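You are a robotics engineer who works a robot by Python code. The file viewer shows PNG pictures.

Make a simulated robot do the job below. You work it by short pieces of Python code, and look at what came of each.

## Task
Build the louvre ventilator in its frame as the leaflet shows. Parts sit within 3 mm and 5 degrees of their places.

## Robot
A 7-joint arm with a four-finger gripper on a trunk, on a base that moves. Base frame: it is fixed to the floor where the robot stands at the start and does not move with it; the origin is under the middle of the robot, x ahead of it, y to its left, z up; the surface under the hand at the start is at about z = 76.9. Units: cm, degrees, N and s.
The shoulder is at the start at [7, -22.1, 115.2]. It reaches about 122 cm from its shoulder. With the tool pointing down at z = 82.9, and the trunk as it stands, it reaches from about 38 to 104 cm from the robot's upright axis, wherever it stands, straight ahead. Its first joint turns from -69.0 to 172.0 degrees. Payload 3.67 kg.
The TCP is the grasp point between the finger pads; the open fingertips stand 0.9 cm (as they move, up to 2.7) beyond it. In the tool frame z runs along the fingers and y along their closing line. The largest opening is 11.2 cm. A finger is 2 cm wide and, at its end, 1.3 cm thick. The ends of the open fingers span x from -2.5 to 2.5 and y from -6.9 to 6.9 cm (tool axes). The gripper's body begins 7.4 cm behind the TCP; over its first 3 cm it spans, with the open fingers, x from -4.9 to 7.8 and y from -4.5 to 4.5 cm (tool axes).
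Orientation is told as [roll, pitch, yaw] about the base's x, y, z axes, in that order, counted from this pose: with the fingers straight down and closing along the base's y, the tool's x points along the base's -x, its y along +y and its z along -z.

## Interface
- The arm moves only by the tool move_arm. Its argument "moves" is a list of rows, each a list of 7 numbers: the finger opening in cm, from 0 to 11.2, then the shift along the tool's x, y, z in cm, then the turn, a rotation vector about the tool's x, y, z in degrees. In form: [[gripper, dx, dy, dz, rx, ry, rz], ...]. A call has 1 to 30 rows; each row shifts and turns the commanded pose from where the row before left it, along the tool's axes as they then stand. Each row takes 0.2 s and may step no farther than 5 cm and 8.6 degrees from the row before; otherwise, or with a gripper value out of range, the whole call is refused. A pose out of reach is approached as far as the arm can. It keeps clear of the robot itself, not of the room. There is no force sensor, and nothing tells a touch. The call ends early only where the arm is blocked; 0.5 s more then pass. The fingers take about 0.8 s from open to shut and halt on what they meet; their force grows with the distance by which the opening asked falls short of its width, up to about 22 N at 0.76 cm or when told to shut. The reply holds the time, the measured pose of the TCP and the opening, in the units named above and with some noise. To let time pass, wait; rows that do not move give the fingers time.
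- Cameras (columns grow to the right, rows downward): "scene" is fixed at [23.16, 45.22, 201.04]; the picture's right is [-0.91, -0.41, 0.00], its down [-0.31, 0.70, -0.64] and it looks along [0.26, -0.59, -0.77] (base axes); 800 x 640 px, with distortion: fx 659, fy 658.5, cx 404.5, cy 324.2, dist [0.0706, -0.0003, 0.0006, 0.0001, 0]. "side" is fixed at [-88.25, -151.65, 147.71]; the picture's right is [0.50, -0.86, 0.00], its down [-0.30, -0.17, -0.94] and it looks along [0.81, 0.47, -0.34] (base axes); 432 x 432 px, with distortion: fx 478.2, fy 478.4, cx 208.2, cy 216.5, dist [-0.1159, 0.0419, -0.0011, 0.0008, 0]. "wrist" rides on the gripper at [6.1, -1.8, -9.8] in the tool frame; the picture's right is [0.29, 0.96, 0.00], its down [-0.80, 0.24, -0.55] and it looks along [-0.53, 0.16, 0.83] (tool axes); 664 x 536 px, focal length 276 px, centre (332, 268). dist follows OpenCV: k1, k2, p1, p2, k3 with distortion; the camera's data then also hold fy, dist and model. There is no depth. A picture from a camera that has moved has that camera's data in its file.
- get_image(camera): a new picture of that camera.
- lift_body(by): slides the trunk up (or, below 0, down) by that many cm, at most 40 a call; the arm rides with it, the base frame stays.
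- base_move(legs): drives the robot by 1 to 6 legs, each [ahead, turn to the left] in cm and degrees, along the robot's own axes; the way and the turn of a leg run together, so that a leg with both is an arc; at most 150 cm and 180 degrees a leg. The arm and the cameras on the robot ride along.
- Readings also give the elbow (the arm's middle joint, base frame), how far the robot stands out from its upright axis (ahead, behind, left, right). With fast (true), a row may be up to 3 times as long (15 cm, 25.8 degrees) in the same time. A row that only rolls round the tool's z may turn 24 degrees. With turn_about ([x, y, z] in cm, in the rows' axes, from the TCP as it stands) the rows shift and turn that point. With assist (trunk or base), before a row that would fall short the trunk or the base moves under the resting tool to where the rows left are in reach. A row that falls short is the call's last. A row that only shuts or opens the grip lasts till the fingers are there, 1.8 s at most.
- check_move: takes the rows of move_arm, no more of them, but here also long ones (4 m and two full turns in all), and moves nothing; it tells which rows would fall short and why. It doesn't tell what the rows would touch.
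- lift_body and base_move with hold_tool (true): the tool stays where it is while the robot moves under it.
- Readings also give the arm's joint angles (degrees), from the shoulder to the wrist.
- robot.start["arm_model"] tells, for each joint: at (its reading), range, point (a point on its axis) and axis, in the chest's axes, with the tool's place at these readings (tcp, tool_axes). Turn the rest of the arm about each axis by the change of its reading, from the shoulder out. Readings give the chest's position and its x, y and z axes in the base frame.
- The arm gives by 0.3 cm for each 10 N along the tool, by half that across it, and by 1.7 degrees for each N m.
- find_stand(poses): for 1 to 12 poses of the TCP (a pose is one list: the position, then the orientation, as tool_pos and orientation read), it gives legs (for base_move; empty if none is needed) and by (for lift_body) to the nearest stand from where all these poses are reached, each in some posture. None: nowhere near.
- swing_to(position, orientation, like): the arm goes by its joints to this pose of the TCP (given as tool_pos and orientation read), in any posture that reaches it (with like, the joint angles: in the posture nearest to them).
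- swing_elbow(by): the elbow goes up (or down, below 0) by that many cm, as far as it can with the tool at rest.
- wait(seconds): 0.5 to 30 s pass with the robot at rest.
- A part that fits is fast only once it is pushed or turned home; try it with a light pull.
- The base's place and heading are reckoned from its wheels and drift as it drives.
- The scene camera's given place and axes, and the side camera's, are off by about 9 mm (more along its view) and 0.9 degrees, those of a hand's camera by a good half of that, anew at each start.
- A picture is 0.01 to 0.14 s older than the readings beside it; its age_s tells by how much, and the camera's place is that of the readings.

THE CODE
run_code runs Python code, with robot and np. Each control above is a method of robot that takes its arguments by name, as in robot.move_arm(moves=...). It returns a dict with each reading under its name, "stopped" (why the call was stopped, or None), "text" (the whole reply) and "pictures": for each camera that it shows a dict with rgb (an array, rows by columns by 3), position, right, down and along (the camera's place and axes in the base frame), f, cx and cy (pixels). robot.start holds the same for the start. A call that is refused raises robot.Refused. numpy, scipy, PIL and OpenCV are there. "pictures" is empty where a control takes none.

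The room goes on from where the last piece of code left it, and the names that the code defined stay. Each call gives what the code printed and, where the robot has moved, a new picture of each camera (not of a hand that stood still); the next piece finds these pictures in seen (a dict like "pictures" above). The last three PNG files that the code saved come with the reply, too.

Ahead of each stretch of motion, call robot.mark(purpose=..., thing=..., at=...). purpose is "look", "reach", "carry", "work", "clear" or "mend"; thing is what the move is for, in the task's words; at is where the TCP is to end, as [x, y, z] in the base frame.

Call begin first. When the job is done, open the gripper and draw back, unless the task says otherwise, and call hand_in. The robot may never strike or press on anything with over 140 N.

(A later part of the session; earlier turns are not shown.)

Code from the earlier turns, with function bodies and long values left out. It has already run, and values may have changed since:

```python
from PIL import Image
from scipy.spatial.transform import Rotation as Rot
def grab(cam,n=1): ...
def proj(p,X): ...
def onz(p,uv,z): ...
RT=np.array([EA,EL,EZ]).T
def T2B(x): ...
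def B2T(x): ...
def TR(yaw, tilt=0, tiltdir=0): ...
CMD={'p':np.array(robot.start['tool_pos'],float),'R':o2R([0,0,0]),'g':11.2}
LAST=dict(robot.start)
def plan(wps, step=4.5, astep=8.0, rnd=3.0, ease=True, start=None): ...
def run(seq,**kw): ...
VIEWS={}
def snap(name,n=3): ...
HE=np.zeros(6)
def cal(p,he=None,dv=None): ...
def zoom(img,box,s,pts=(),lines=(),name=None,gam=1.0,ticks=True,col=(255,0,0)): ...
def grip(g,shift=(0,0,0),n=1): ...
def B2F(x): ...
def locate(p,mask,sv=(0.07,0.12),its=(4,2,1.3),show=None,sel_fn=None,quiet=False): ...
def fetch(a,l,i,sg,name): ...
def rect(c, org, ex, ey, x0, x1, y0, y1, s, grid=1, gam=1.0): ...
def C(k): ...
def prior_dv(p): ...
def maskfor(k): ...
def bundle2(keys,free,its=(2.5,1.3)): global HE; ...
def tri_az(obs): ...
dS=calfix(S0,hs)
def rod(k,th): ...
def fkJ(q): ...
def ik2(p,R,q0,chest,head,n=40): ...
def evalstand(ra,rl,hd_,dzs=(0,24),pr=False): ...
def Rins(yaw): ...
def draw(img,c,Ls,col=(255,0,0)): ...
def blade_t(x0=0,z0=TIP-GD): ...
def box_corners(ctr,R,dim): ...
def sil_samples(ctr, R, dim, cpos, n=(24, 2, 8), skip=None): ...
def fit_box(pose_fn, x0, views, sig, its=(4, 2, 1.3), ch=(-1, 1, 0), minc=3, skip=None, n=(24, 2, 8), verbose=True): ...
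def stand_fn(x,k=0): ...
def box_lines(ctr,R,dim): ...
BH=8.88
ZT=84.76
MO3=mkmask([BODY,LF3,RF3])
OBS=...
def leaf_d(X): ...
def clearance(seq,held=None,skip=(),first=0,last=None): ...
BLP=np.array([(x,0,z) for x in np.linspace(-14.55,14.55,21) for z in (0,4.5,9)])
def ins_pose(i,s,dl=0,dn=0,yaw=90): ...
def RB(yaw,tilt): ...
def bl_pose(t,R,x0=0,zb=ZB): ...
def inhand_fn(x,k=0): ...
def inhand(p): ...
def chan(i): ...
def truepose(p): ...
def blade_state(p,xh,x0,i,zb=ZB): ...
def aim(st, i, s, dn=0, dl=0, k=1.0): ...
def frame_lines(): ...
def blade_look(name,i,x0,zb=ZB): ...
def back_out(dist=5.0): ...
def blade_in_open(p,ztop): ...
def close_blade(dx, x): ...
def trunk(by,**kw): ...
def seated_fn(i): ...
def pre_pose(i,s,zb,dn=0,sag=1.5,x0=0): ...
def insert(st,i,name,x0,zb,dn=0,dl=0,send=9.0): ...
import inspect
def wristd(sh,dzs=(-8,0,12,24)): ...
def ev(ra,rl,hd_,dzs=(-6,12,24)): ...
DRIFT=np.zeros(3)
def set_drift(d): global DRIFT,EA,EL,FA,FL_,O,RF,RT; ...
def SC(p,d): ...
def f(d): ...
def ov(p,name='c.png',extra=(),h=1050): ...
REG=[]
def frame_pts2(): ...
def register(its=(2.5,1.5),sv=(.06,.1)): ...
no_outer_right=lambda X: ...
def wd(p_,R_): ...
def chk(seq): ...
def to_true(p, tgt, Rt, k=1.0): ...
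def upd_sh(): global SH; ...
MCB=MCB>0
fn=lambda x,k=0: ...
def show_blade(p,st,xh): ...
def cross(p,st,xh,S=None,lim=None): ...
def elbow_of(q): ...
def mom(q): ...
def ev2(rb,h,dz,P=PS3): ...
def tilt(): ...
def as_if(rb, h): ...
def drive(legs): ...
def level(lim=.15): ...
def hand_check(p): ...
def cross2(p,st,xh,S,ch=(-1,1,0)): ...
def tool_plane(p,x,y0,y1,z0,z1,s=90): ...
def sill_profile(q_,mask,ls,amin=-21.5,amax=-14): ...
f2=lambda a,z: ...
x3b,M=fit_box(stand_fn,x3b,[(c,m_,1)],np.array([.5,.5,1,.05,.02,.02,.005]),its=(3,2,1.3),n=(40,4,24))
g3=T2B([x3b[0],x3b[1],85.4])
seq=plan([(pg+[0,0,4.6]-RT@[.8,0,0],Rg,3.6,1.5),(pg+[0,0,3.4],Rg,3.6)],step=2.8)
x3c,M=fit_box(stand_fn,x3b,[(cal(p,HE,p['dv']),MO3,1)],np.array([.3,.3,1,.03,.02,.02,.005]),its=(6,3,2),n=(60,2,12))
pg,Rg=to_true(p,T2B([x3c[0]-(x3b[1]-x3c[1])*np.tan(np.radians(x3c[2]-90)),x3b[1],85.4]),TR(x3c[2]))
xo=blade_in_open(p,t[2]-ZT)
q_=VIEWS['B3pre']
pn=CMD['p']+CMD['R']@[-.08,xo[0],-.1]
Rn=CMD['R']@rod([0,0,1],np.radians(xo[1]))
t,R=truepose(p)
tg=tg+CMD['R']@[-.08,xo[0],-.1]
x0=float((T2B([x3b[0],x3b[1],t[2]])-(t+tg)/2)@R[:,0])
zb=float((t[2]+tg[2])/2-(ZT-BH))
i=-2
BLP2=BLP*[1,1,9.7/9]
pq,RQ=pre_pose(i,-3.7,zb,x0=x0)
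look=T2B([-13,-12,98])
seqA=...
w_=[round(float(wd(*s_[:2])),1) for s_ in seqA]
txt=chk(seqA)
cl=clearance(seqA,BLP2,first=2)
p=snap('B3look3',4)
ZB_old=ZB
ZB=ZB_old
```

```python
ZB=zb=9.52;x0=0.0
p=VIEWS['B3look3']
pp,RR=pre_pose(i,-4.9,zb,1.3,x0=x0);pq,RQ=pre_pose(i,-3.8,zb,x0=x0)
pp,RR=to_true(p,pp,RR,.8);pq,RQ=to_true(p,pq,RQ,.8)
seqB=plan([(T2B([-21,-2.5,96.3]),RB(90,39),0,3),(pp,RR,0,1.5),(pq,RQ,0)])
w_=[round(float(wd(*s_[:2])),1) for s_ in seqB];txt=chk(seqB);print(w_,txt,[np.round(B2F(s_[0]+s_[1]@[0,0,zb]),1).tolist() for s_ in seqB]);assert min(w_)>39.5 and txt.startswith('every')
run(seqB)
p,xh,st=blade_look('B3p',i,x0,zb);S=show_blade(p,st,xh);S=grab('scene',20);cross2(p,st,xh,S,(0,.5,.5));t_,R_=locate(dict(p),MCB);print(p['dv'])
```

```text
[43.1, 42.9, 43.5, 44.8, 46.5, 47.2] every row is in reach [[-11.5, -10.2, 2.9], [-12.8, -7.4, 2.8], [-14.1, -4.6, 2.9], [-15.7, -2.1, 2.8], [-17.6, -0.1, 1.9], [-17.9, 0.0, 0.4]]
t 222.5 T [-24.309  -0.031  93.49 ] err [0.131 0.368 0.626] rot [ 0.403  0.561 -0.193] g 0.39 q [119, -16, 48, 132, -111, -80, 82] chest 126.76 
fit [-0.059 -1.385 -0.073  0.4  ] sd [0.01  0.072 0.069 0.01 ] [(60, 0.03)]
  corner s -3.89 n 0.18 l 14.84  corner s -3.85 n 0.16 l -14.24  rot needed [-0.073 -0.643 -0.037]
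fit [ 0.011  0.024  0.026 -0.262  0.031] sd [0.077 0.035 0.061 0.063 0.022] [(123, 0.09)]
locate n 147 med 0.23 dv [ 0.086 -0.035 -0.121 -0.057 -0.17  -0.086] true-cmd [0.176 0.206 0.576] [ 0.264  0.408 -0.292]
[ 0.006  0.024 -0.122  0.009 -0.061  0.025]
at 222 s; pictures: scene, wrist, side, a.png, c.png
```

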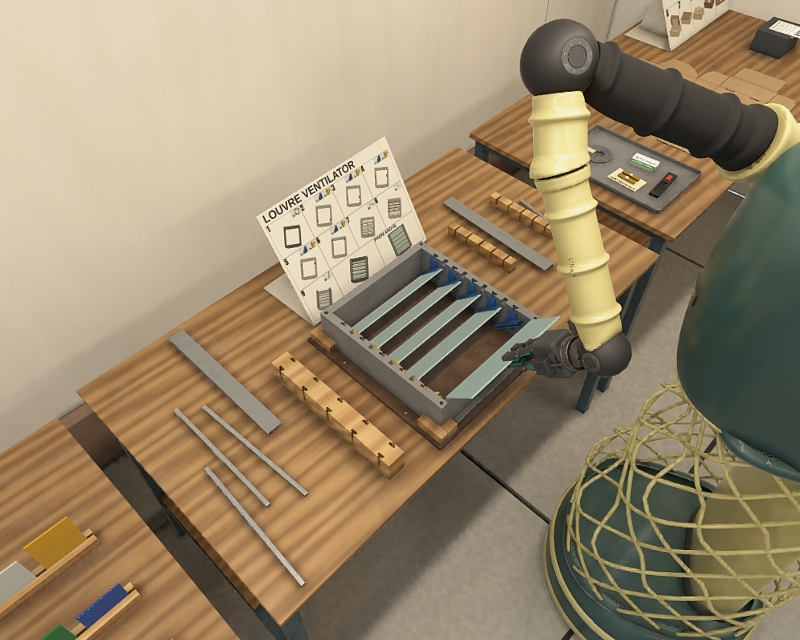

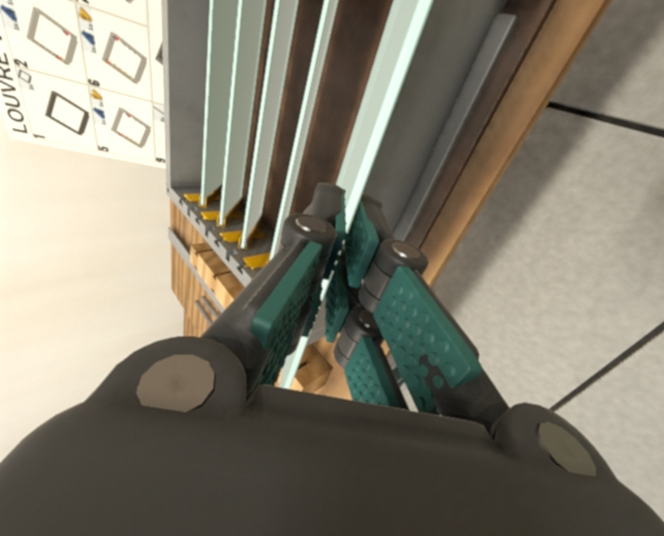

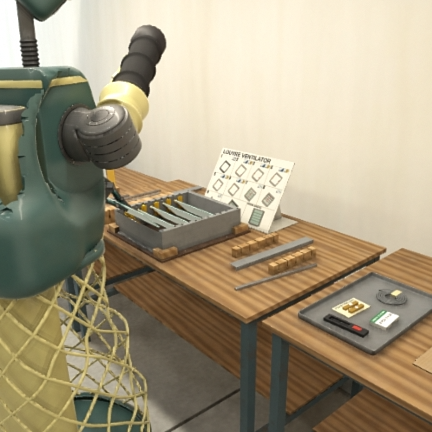

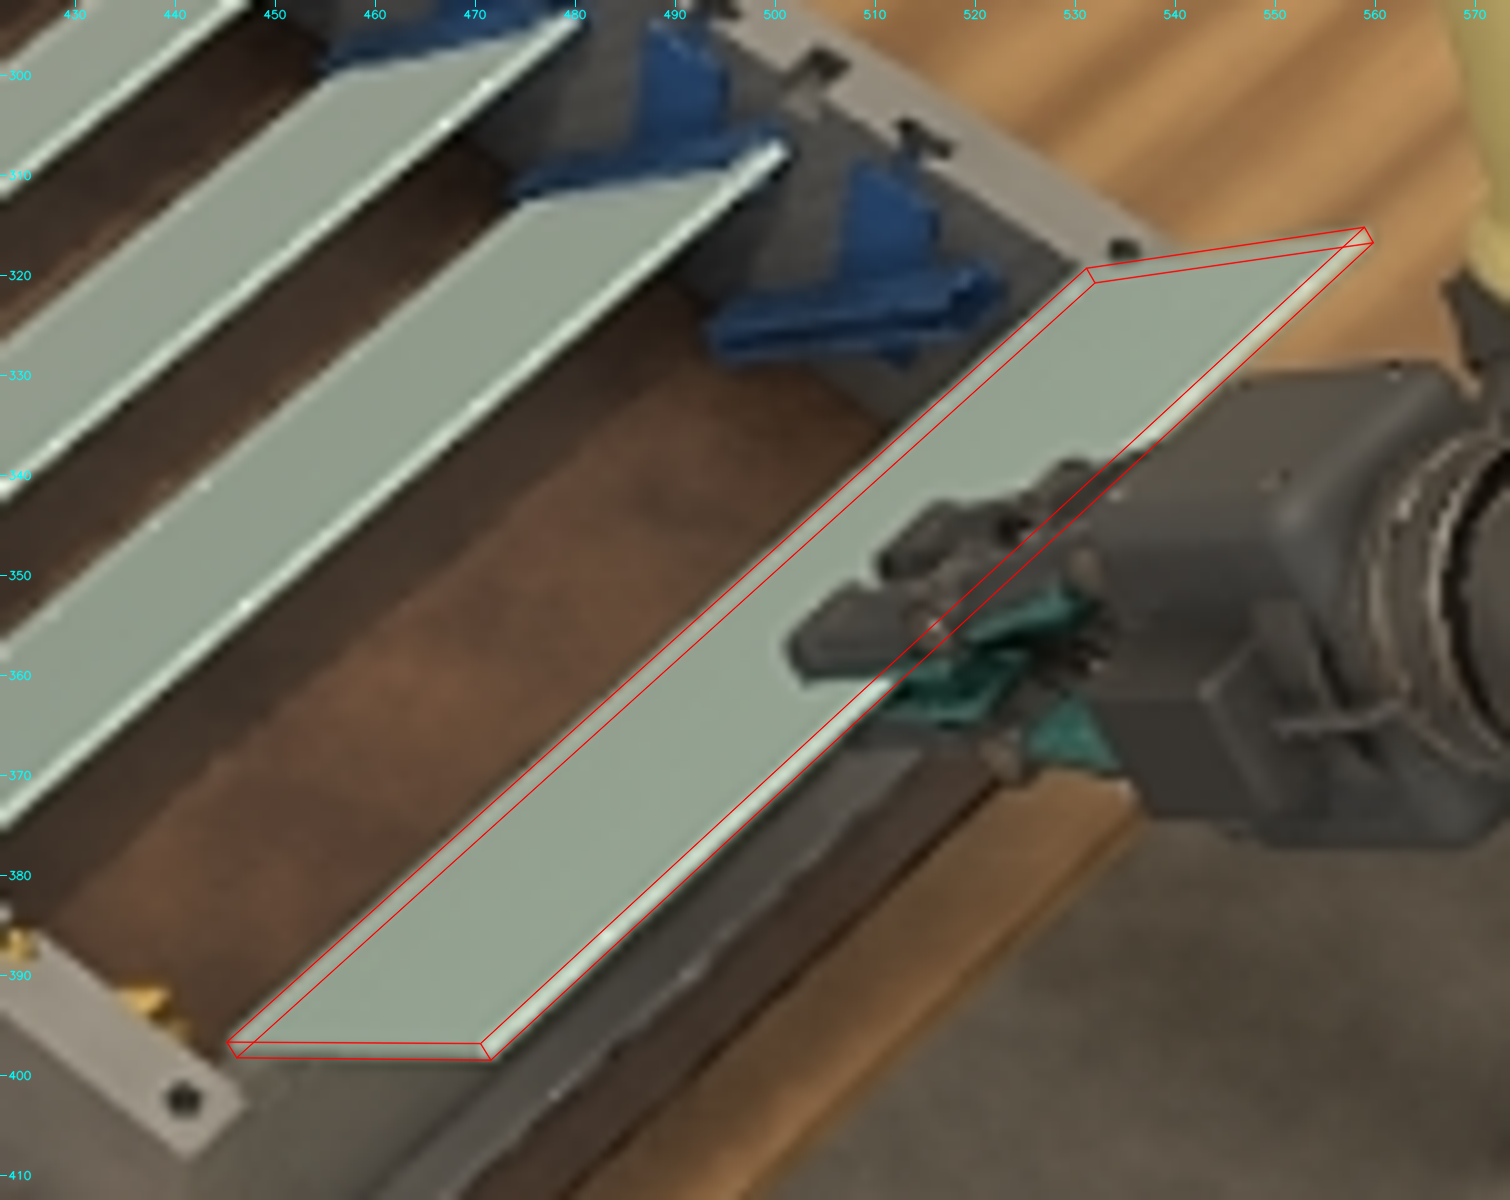

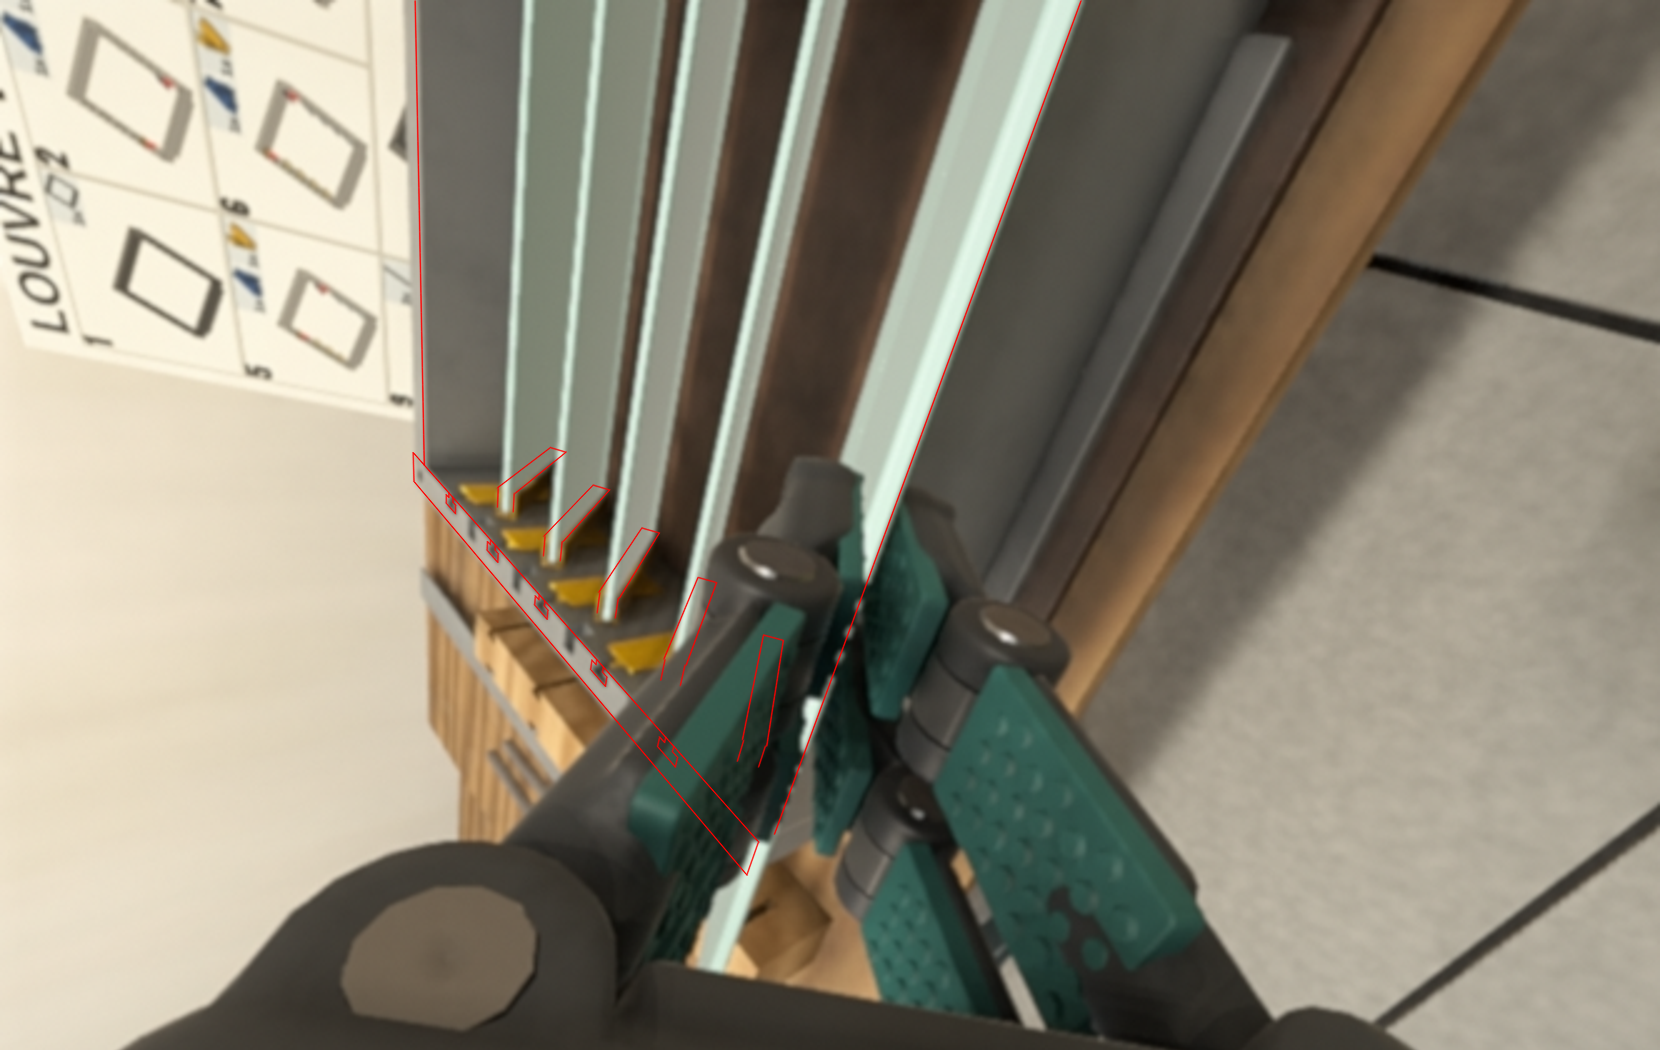

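```python
robot.mark(purpose='carry',thing='fifth glass blade',at=list(aim(st,i,3.4)[0]))
run([aim(st,i,s,0,-.05,k)+(0.,) for s,k in ((-3.1,.7),(-1.9,1),(-.9,1),(-.2,1),(.4,1),(1.1,1),(2.0,1),(2.9,1),(3.4,1))])
p,xh,st3=blade_look('B3r',i,x0,zb);S=show_blade(p,st3,xh)
```

```text
t 224.7 T [-19.497  -0.131  87.98 ] err [-0.006  0.583  0.456] rot [ 0.281  0.102 -0.353] g 0.39 q [110, -11, 43, 128, -121, -84, 79] chest 126.58 
fit [-0.051 -0.873 -0.055  0.4  ] sd [0.01  0.072 0.069 0.01 ] [(60, 0.04)]
  corner s 3.44 n -0.08 l 14.61  corner s 3.38 n -0.07 l -14.47  rot needed [0.094 0.9   0.063]
at 225 s; pictures: scene, wrist, side, a.png, c.png
```

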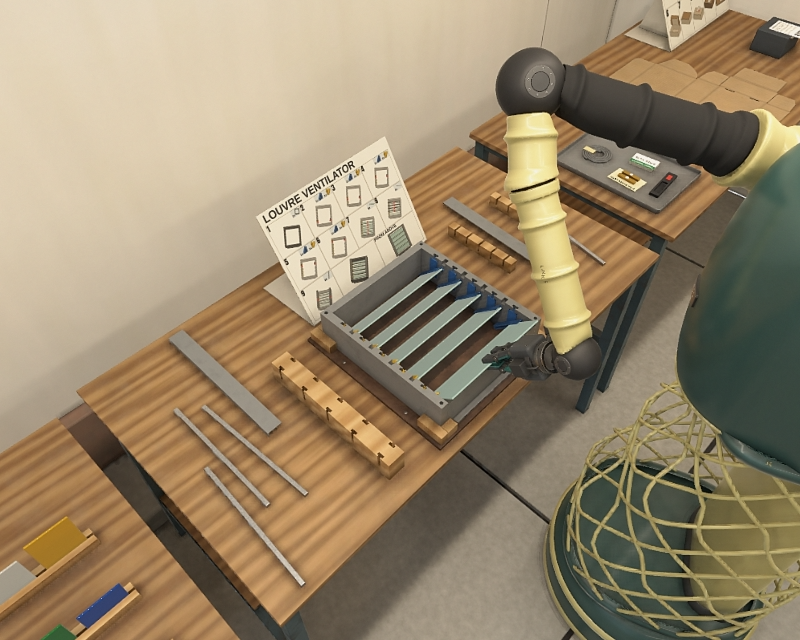

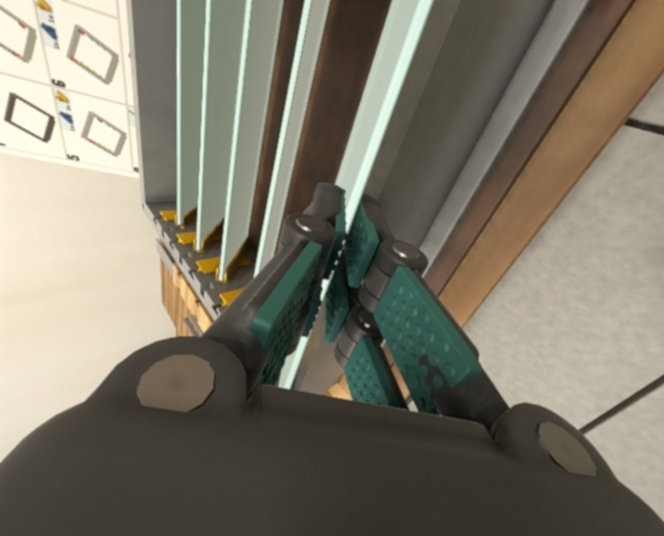

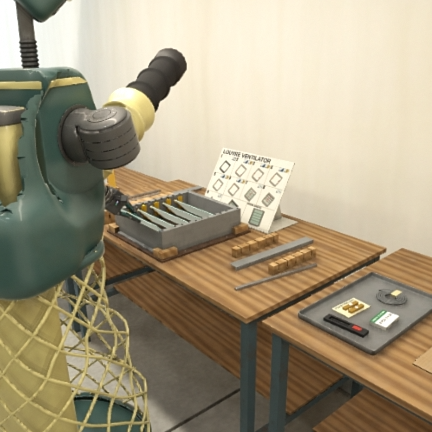

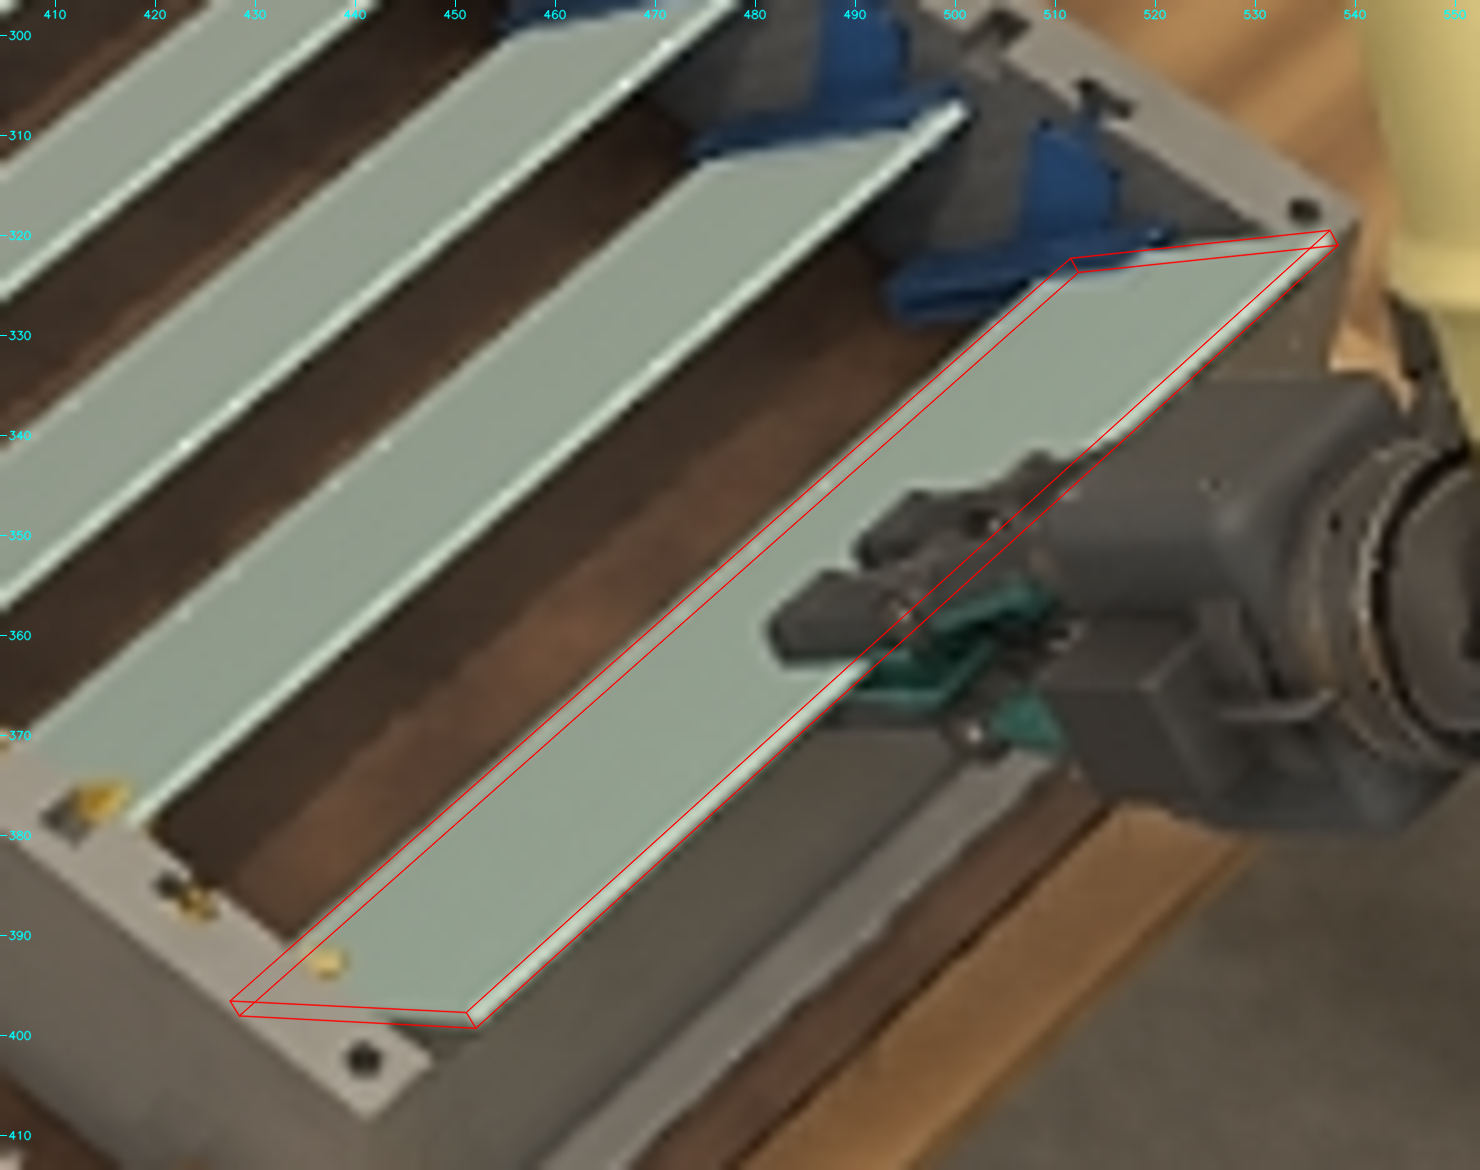

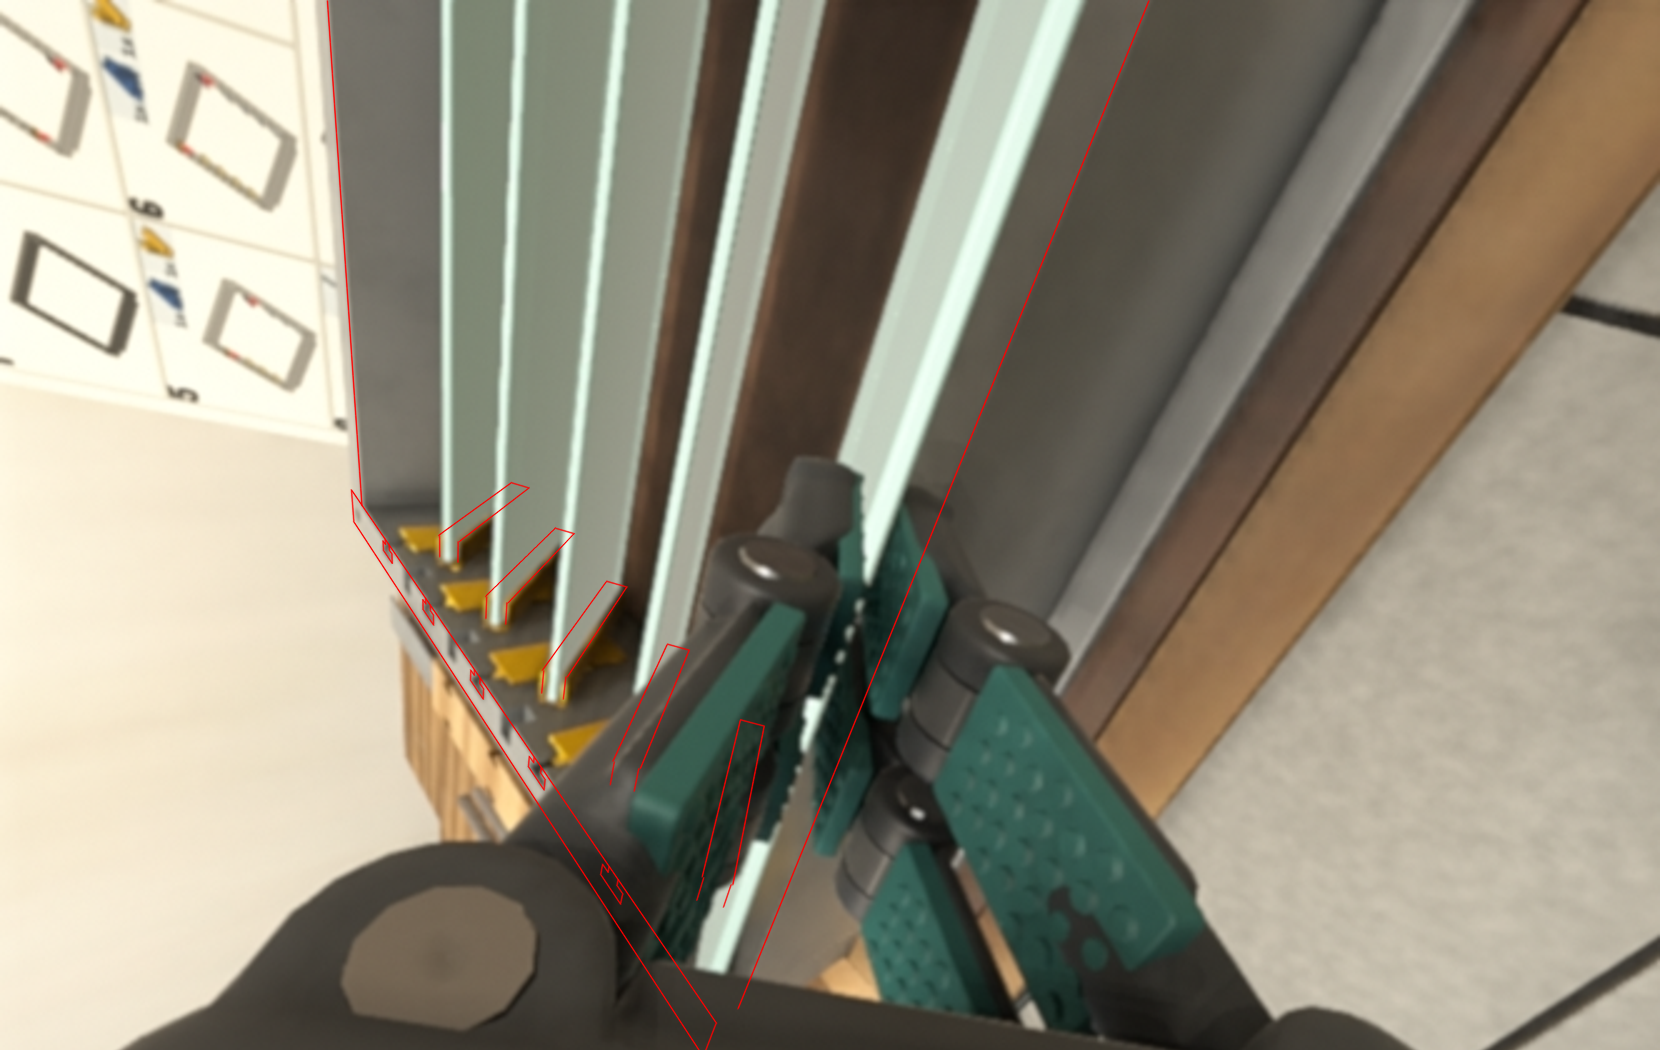

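```python
robot.mark(purpose='clear',thing='fifth glass blade',at=list(CMD['p']))
grip(0.95,n=3)
p=snap('B3rel',4);p['dv']=prior_dv(p)
S=grab('scene',10);cS=SC(S,dS)
Ls=box_lines(*seated_fn(-2)([8.68,0,0]))
zoom(S['rgb'],(400,290,560,420),9,(),[proj(cS,l) for l in Ls],name='a.png');ov(p,extra=Ls)
```

```text
t 225.4 T [-19.62   -0.432  87.97 ] err [-0.13   0.281  0.446] rot [ 0.281  0.102 -0.353] g 1.0 q [110, -11, 43, 128, -121, -85, 79] chest 126.58
at 225 s; pictures: scene, wrist, side, a.png, c.png
```

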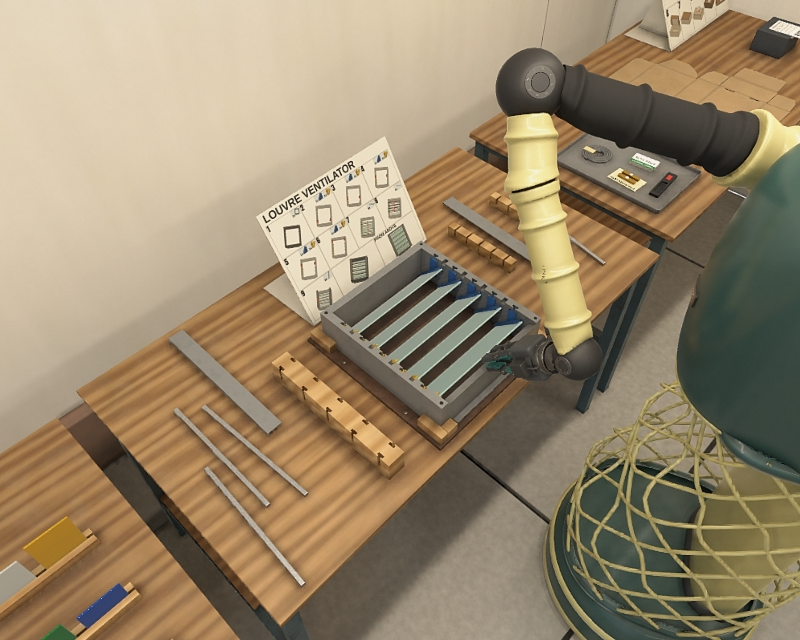

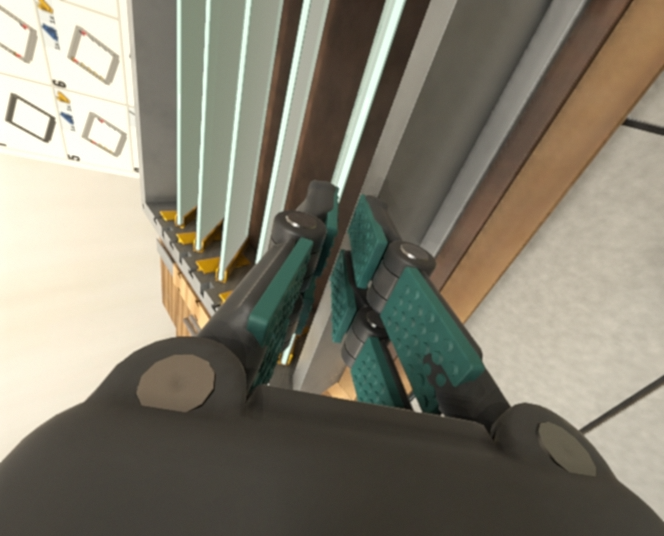

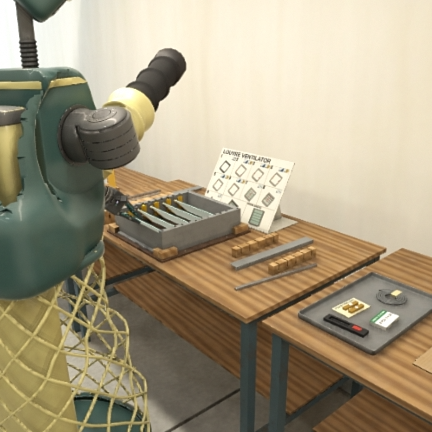

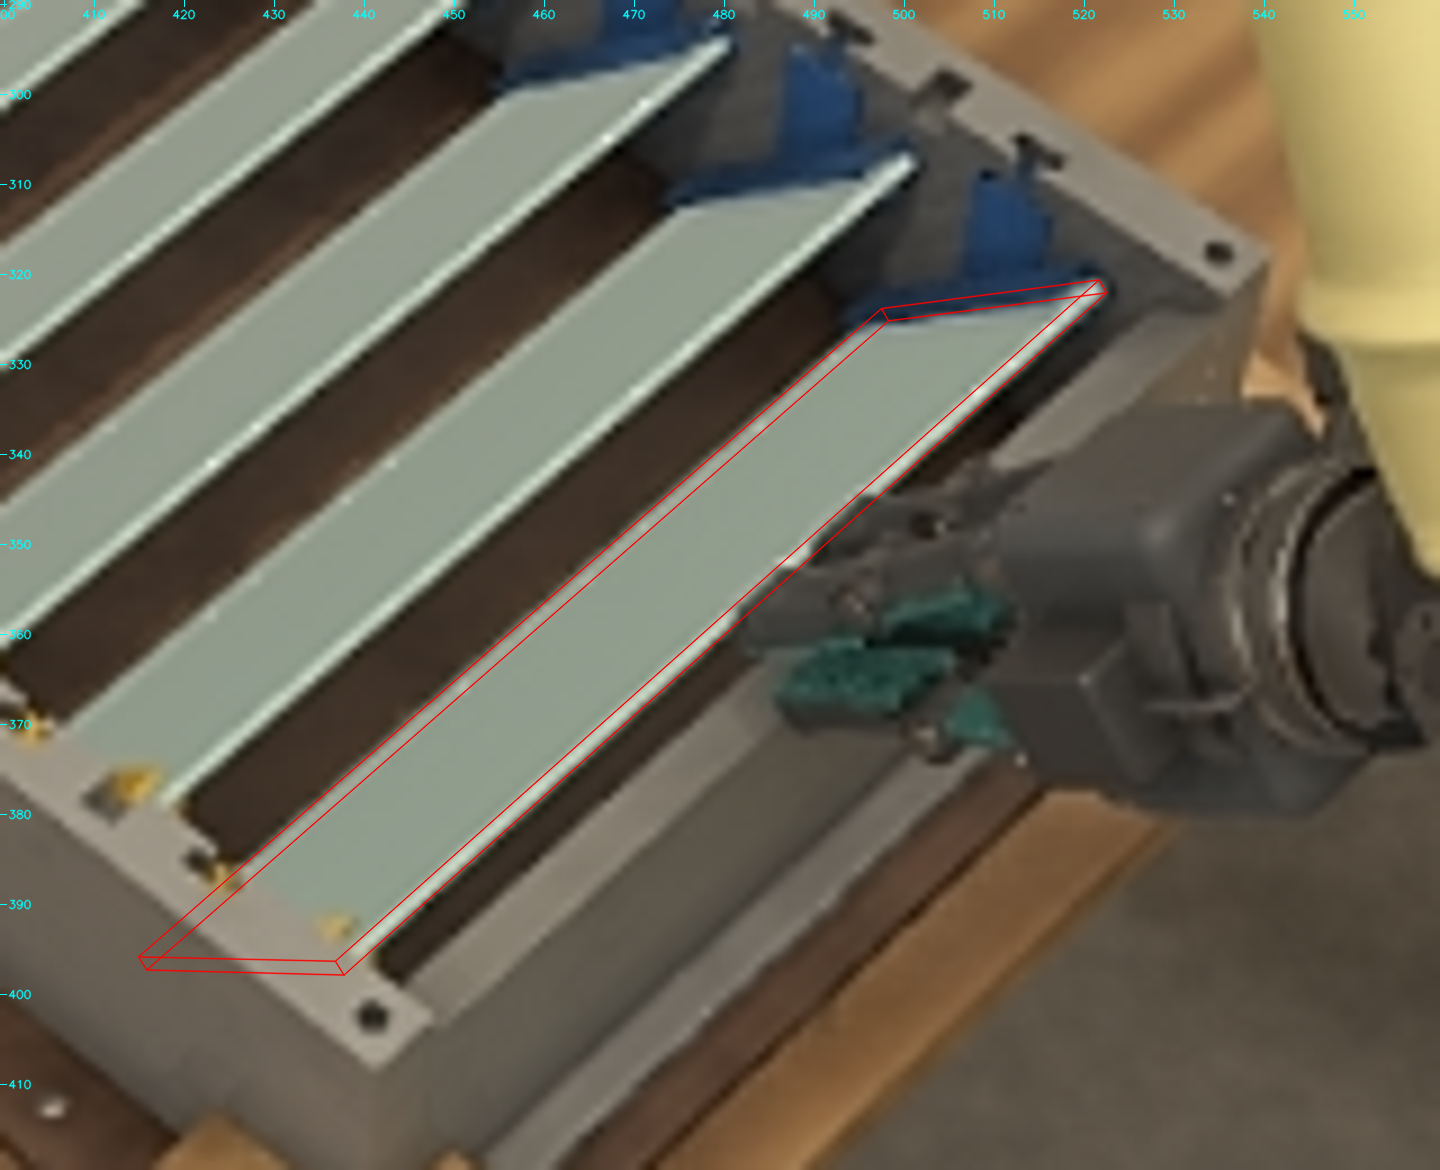

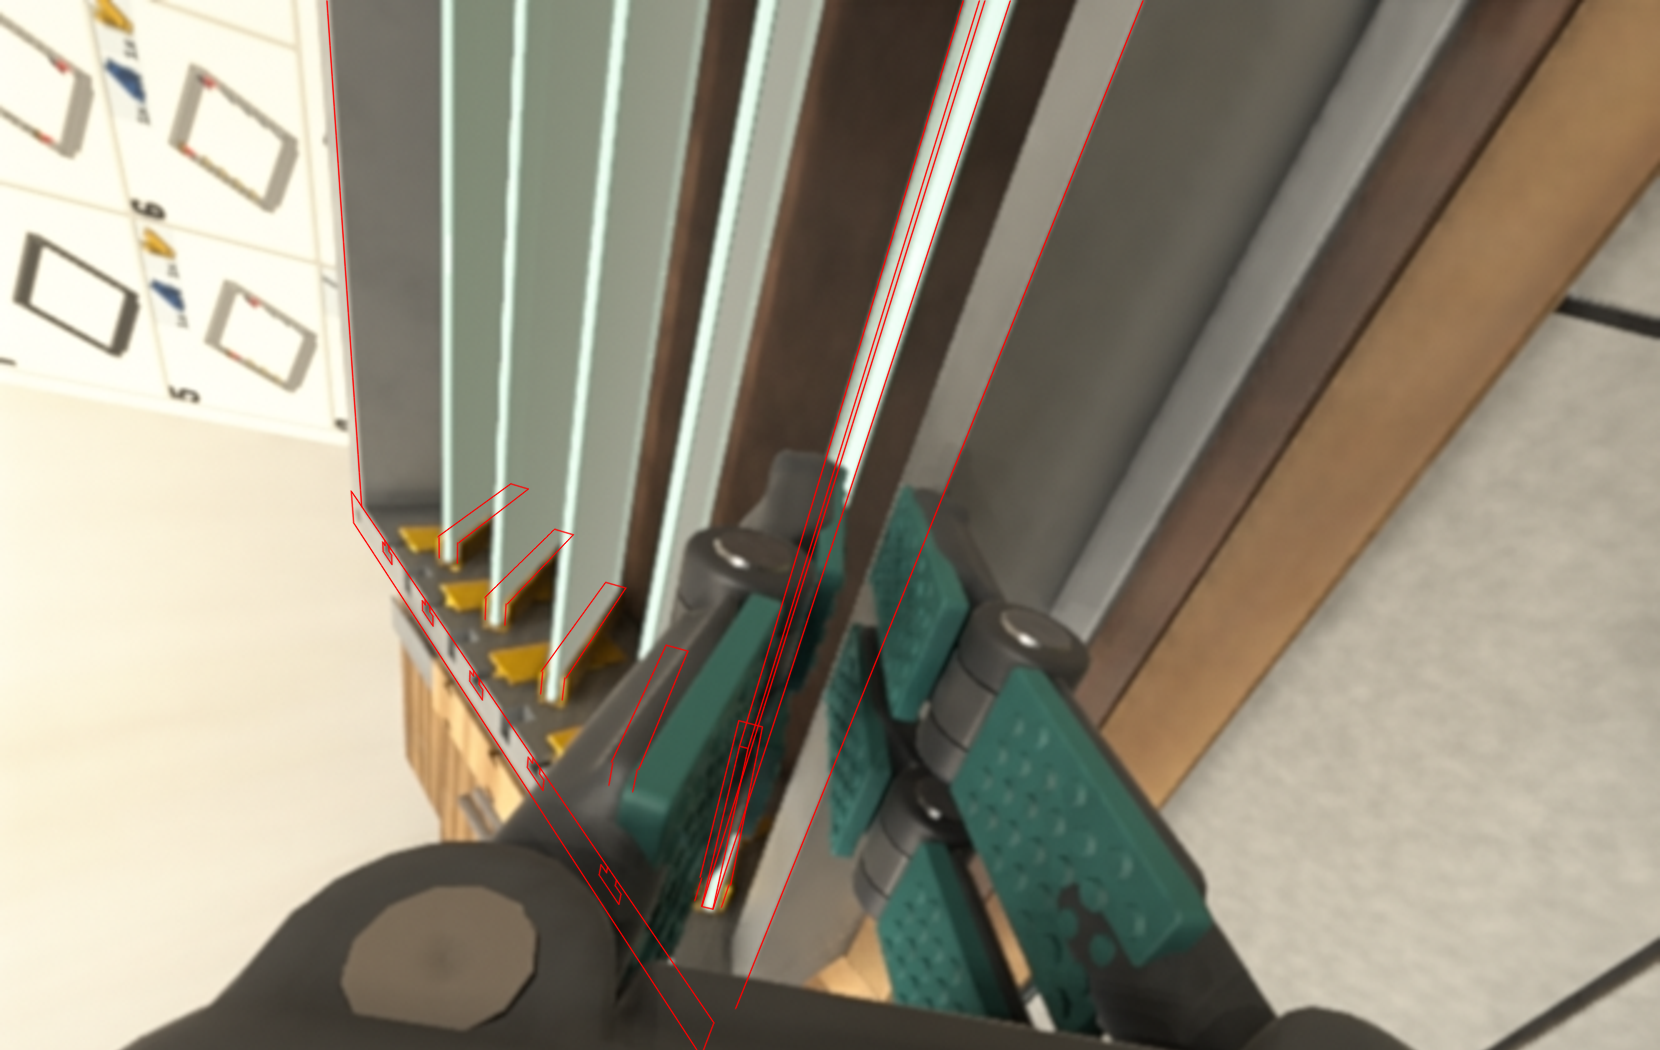

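```python
ZB=ZB_old
ZTAB=ZT-BH
def lying_fn(x,k=0):
    R=RT@rod([0,0,1],np.radians(x[2]));return T2B([x[0],x[1],ZTAB+x[5]/2]),R,np.array([x[3],x[4],x[5]])
ims=[]
for nm,box in (('B3look',(550,55,664,175)),('B4pre',(370,0,620,230)),('B5pre',(250,0,330,45)),('B4g',(400,0,620,230))):
    q_=VIEWS[nm];s_=min(700/(box[2]-box[0]),560/(box[3]-box[1]));im=zoom(q_['rgb'],box,s_);o=np.zeros((560,700,3),np.uint8);o[:im.shape[0],:im.shape[1]]=im;ims.append(o)
Image.fromarray(np.vstack([np.hstack(ims[:2]),np.hstack(ims[2:])])).save('a.png')
q_=VIEWS['B3look'];c=cal(q_,HE,q_['dv']);print(B2T(onz(c,[(580,71),(570,82)],ZTAB+.9)))
q_=VIEWS['B5pre'];keep=DRIFT.copy();set_drift([-.368,-.968,-.343]);c=cal(q_,HE,q_['dv']);print(B2T(onz(c,[(313,10),(307,28)],ZTAB+.9)));set_drift(keep)
q_=VIEWS['B4look3'];zoom(q_['rgb'],(130,30,350,140),7,name='b.png',gam=1.0)
Sx=grab('scene',16);zoom(Sx['rgb'],(165,395,320,595),6,name='c.png');
```

```text
[[ 16.744 -57.611  76.78 ]
 [ 16.936 -56.793  76.78 ]]
[[-15.242 -52.029  76.78 ]
 [-15.102 -51.141  76.78 ]]
at 225 s; pictures: a.png, b.png, c.png
```

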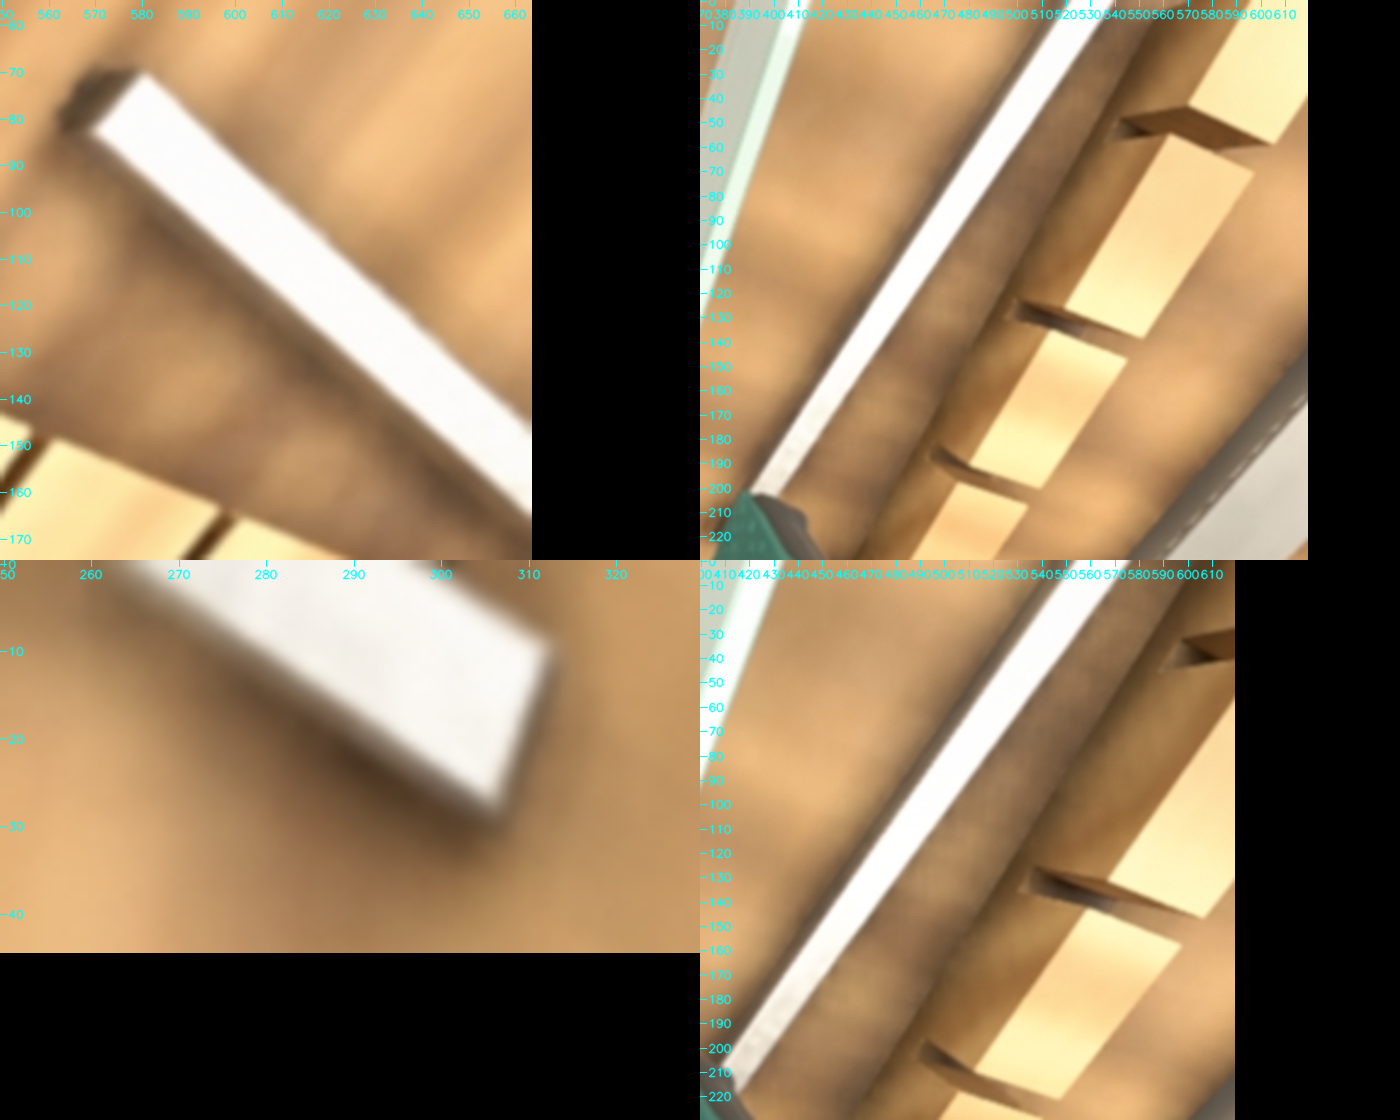

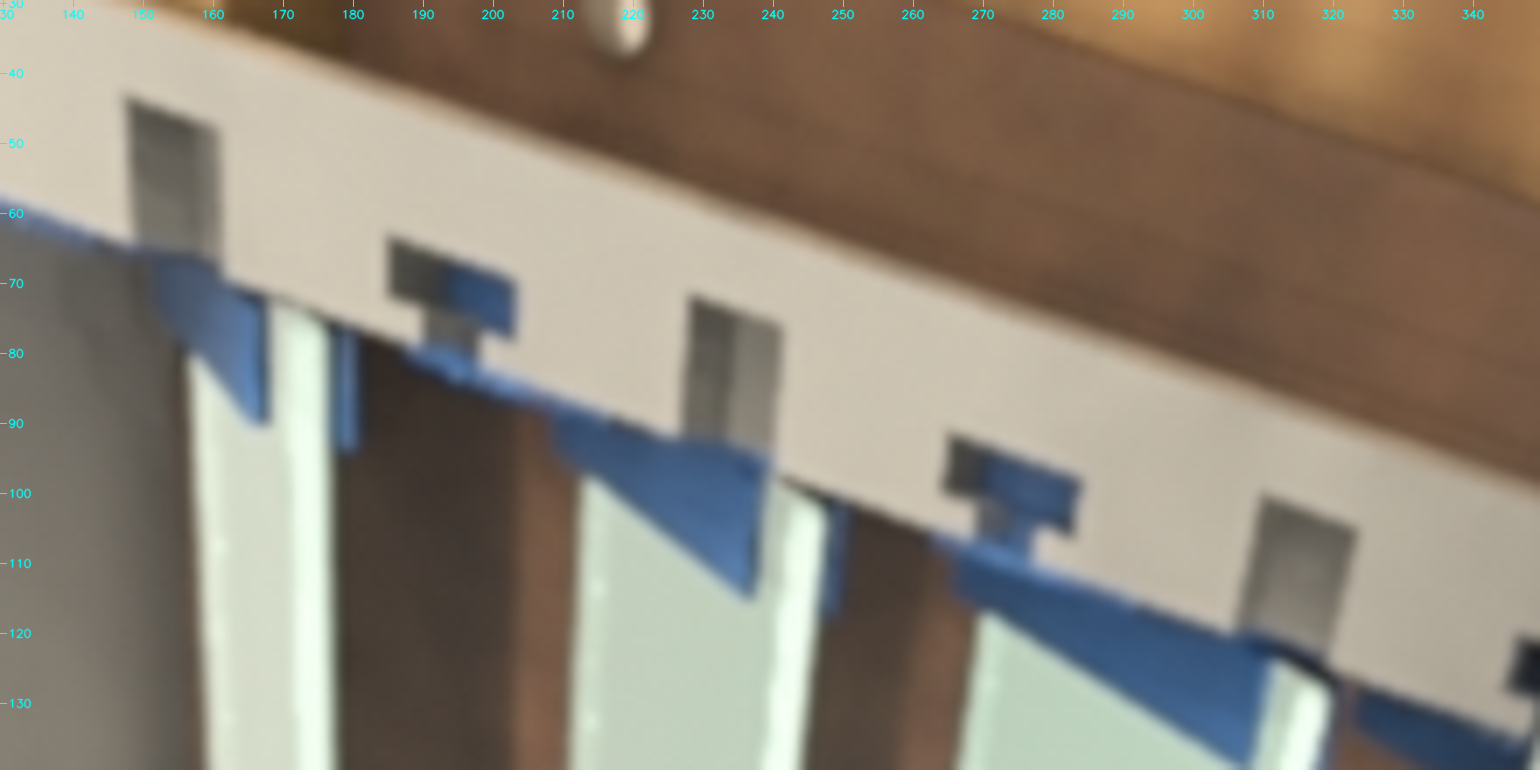

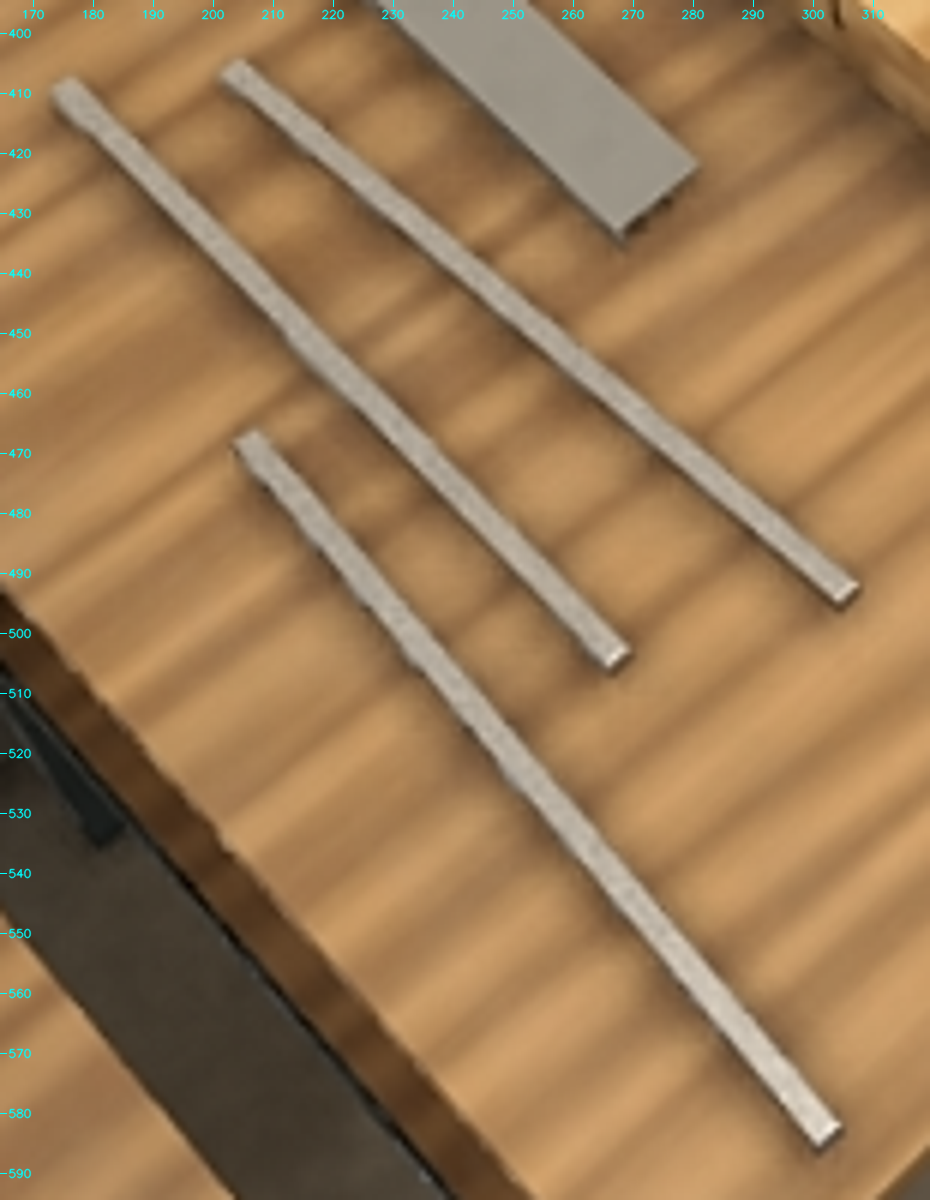

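```python
OBS['comb2']=([-1.5,-53.3,76],[24,-49,80])
BR=np.array([.83,-54.4,-9.95,32.3,.8,.8])
def bar_grasp(x,e=8.0,z=78.7):
    # TCP e cm from the bar's near end
    u=np.array([np.cos(np.radians(x[2])),np.sin(np.radians(x[2]))]);c_=x[:2]-u*(x[3]/2-e);return T2B([c_[0],c_[1],z]),TR(x[2])
gb,Rb=bar_grasp(BR);upd_sh()
pg,Rg=to_true(VIEWS['B4g'],gb,Rb)
seq=plan([(back_out(3.5),CMD['R'],1.2,2),(T2B([-10,-22,93.5]),RB(60,16),2.0,7),(pg+[0,0,9]+RT@[0,3,0],Rg,2.6,4),(pg+[0,0,3.2],Rg,2.6)])
w_=[round(float(wd(*s_[:2])),1) for s_ in seq];txt=chk(seq);print(min(w_),len(seq),txt,clearance(seq,first=2))
assert min(w_)>39.5 and txt.startswith('every')
robot.mark(purpose='reach',thing='first bar',at=list(gb))
run(seq);level()
p=snap('bar1pre',4);p['dv']=prior_dv(p);c=cal(p,HE,p['dv'])
ov(p,extra=box_lines(*lying_fn(BR)))
```

```text
41.4 17 every row is in reach {'frame': (1.8, 2), 'comb2': (2.7, 16), 'table': (3.3, 16)}
t 230.3 T [ -7.128 -52.647  82.25 ] err [-0.118  0.552  0.319] rot [ 0.347  0.051 -0.333] g 2.59 q [133, 102, 21, 132, -114, -76, 72] chest 126.27 
pitch 0.02 roll 0.03 M [ 19. -51.] [-10.57, -50.31, 126.27] [-10.14, -50.26, 3.1]
at 230 s; pictures: scene, wrist, side, c.png
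```

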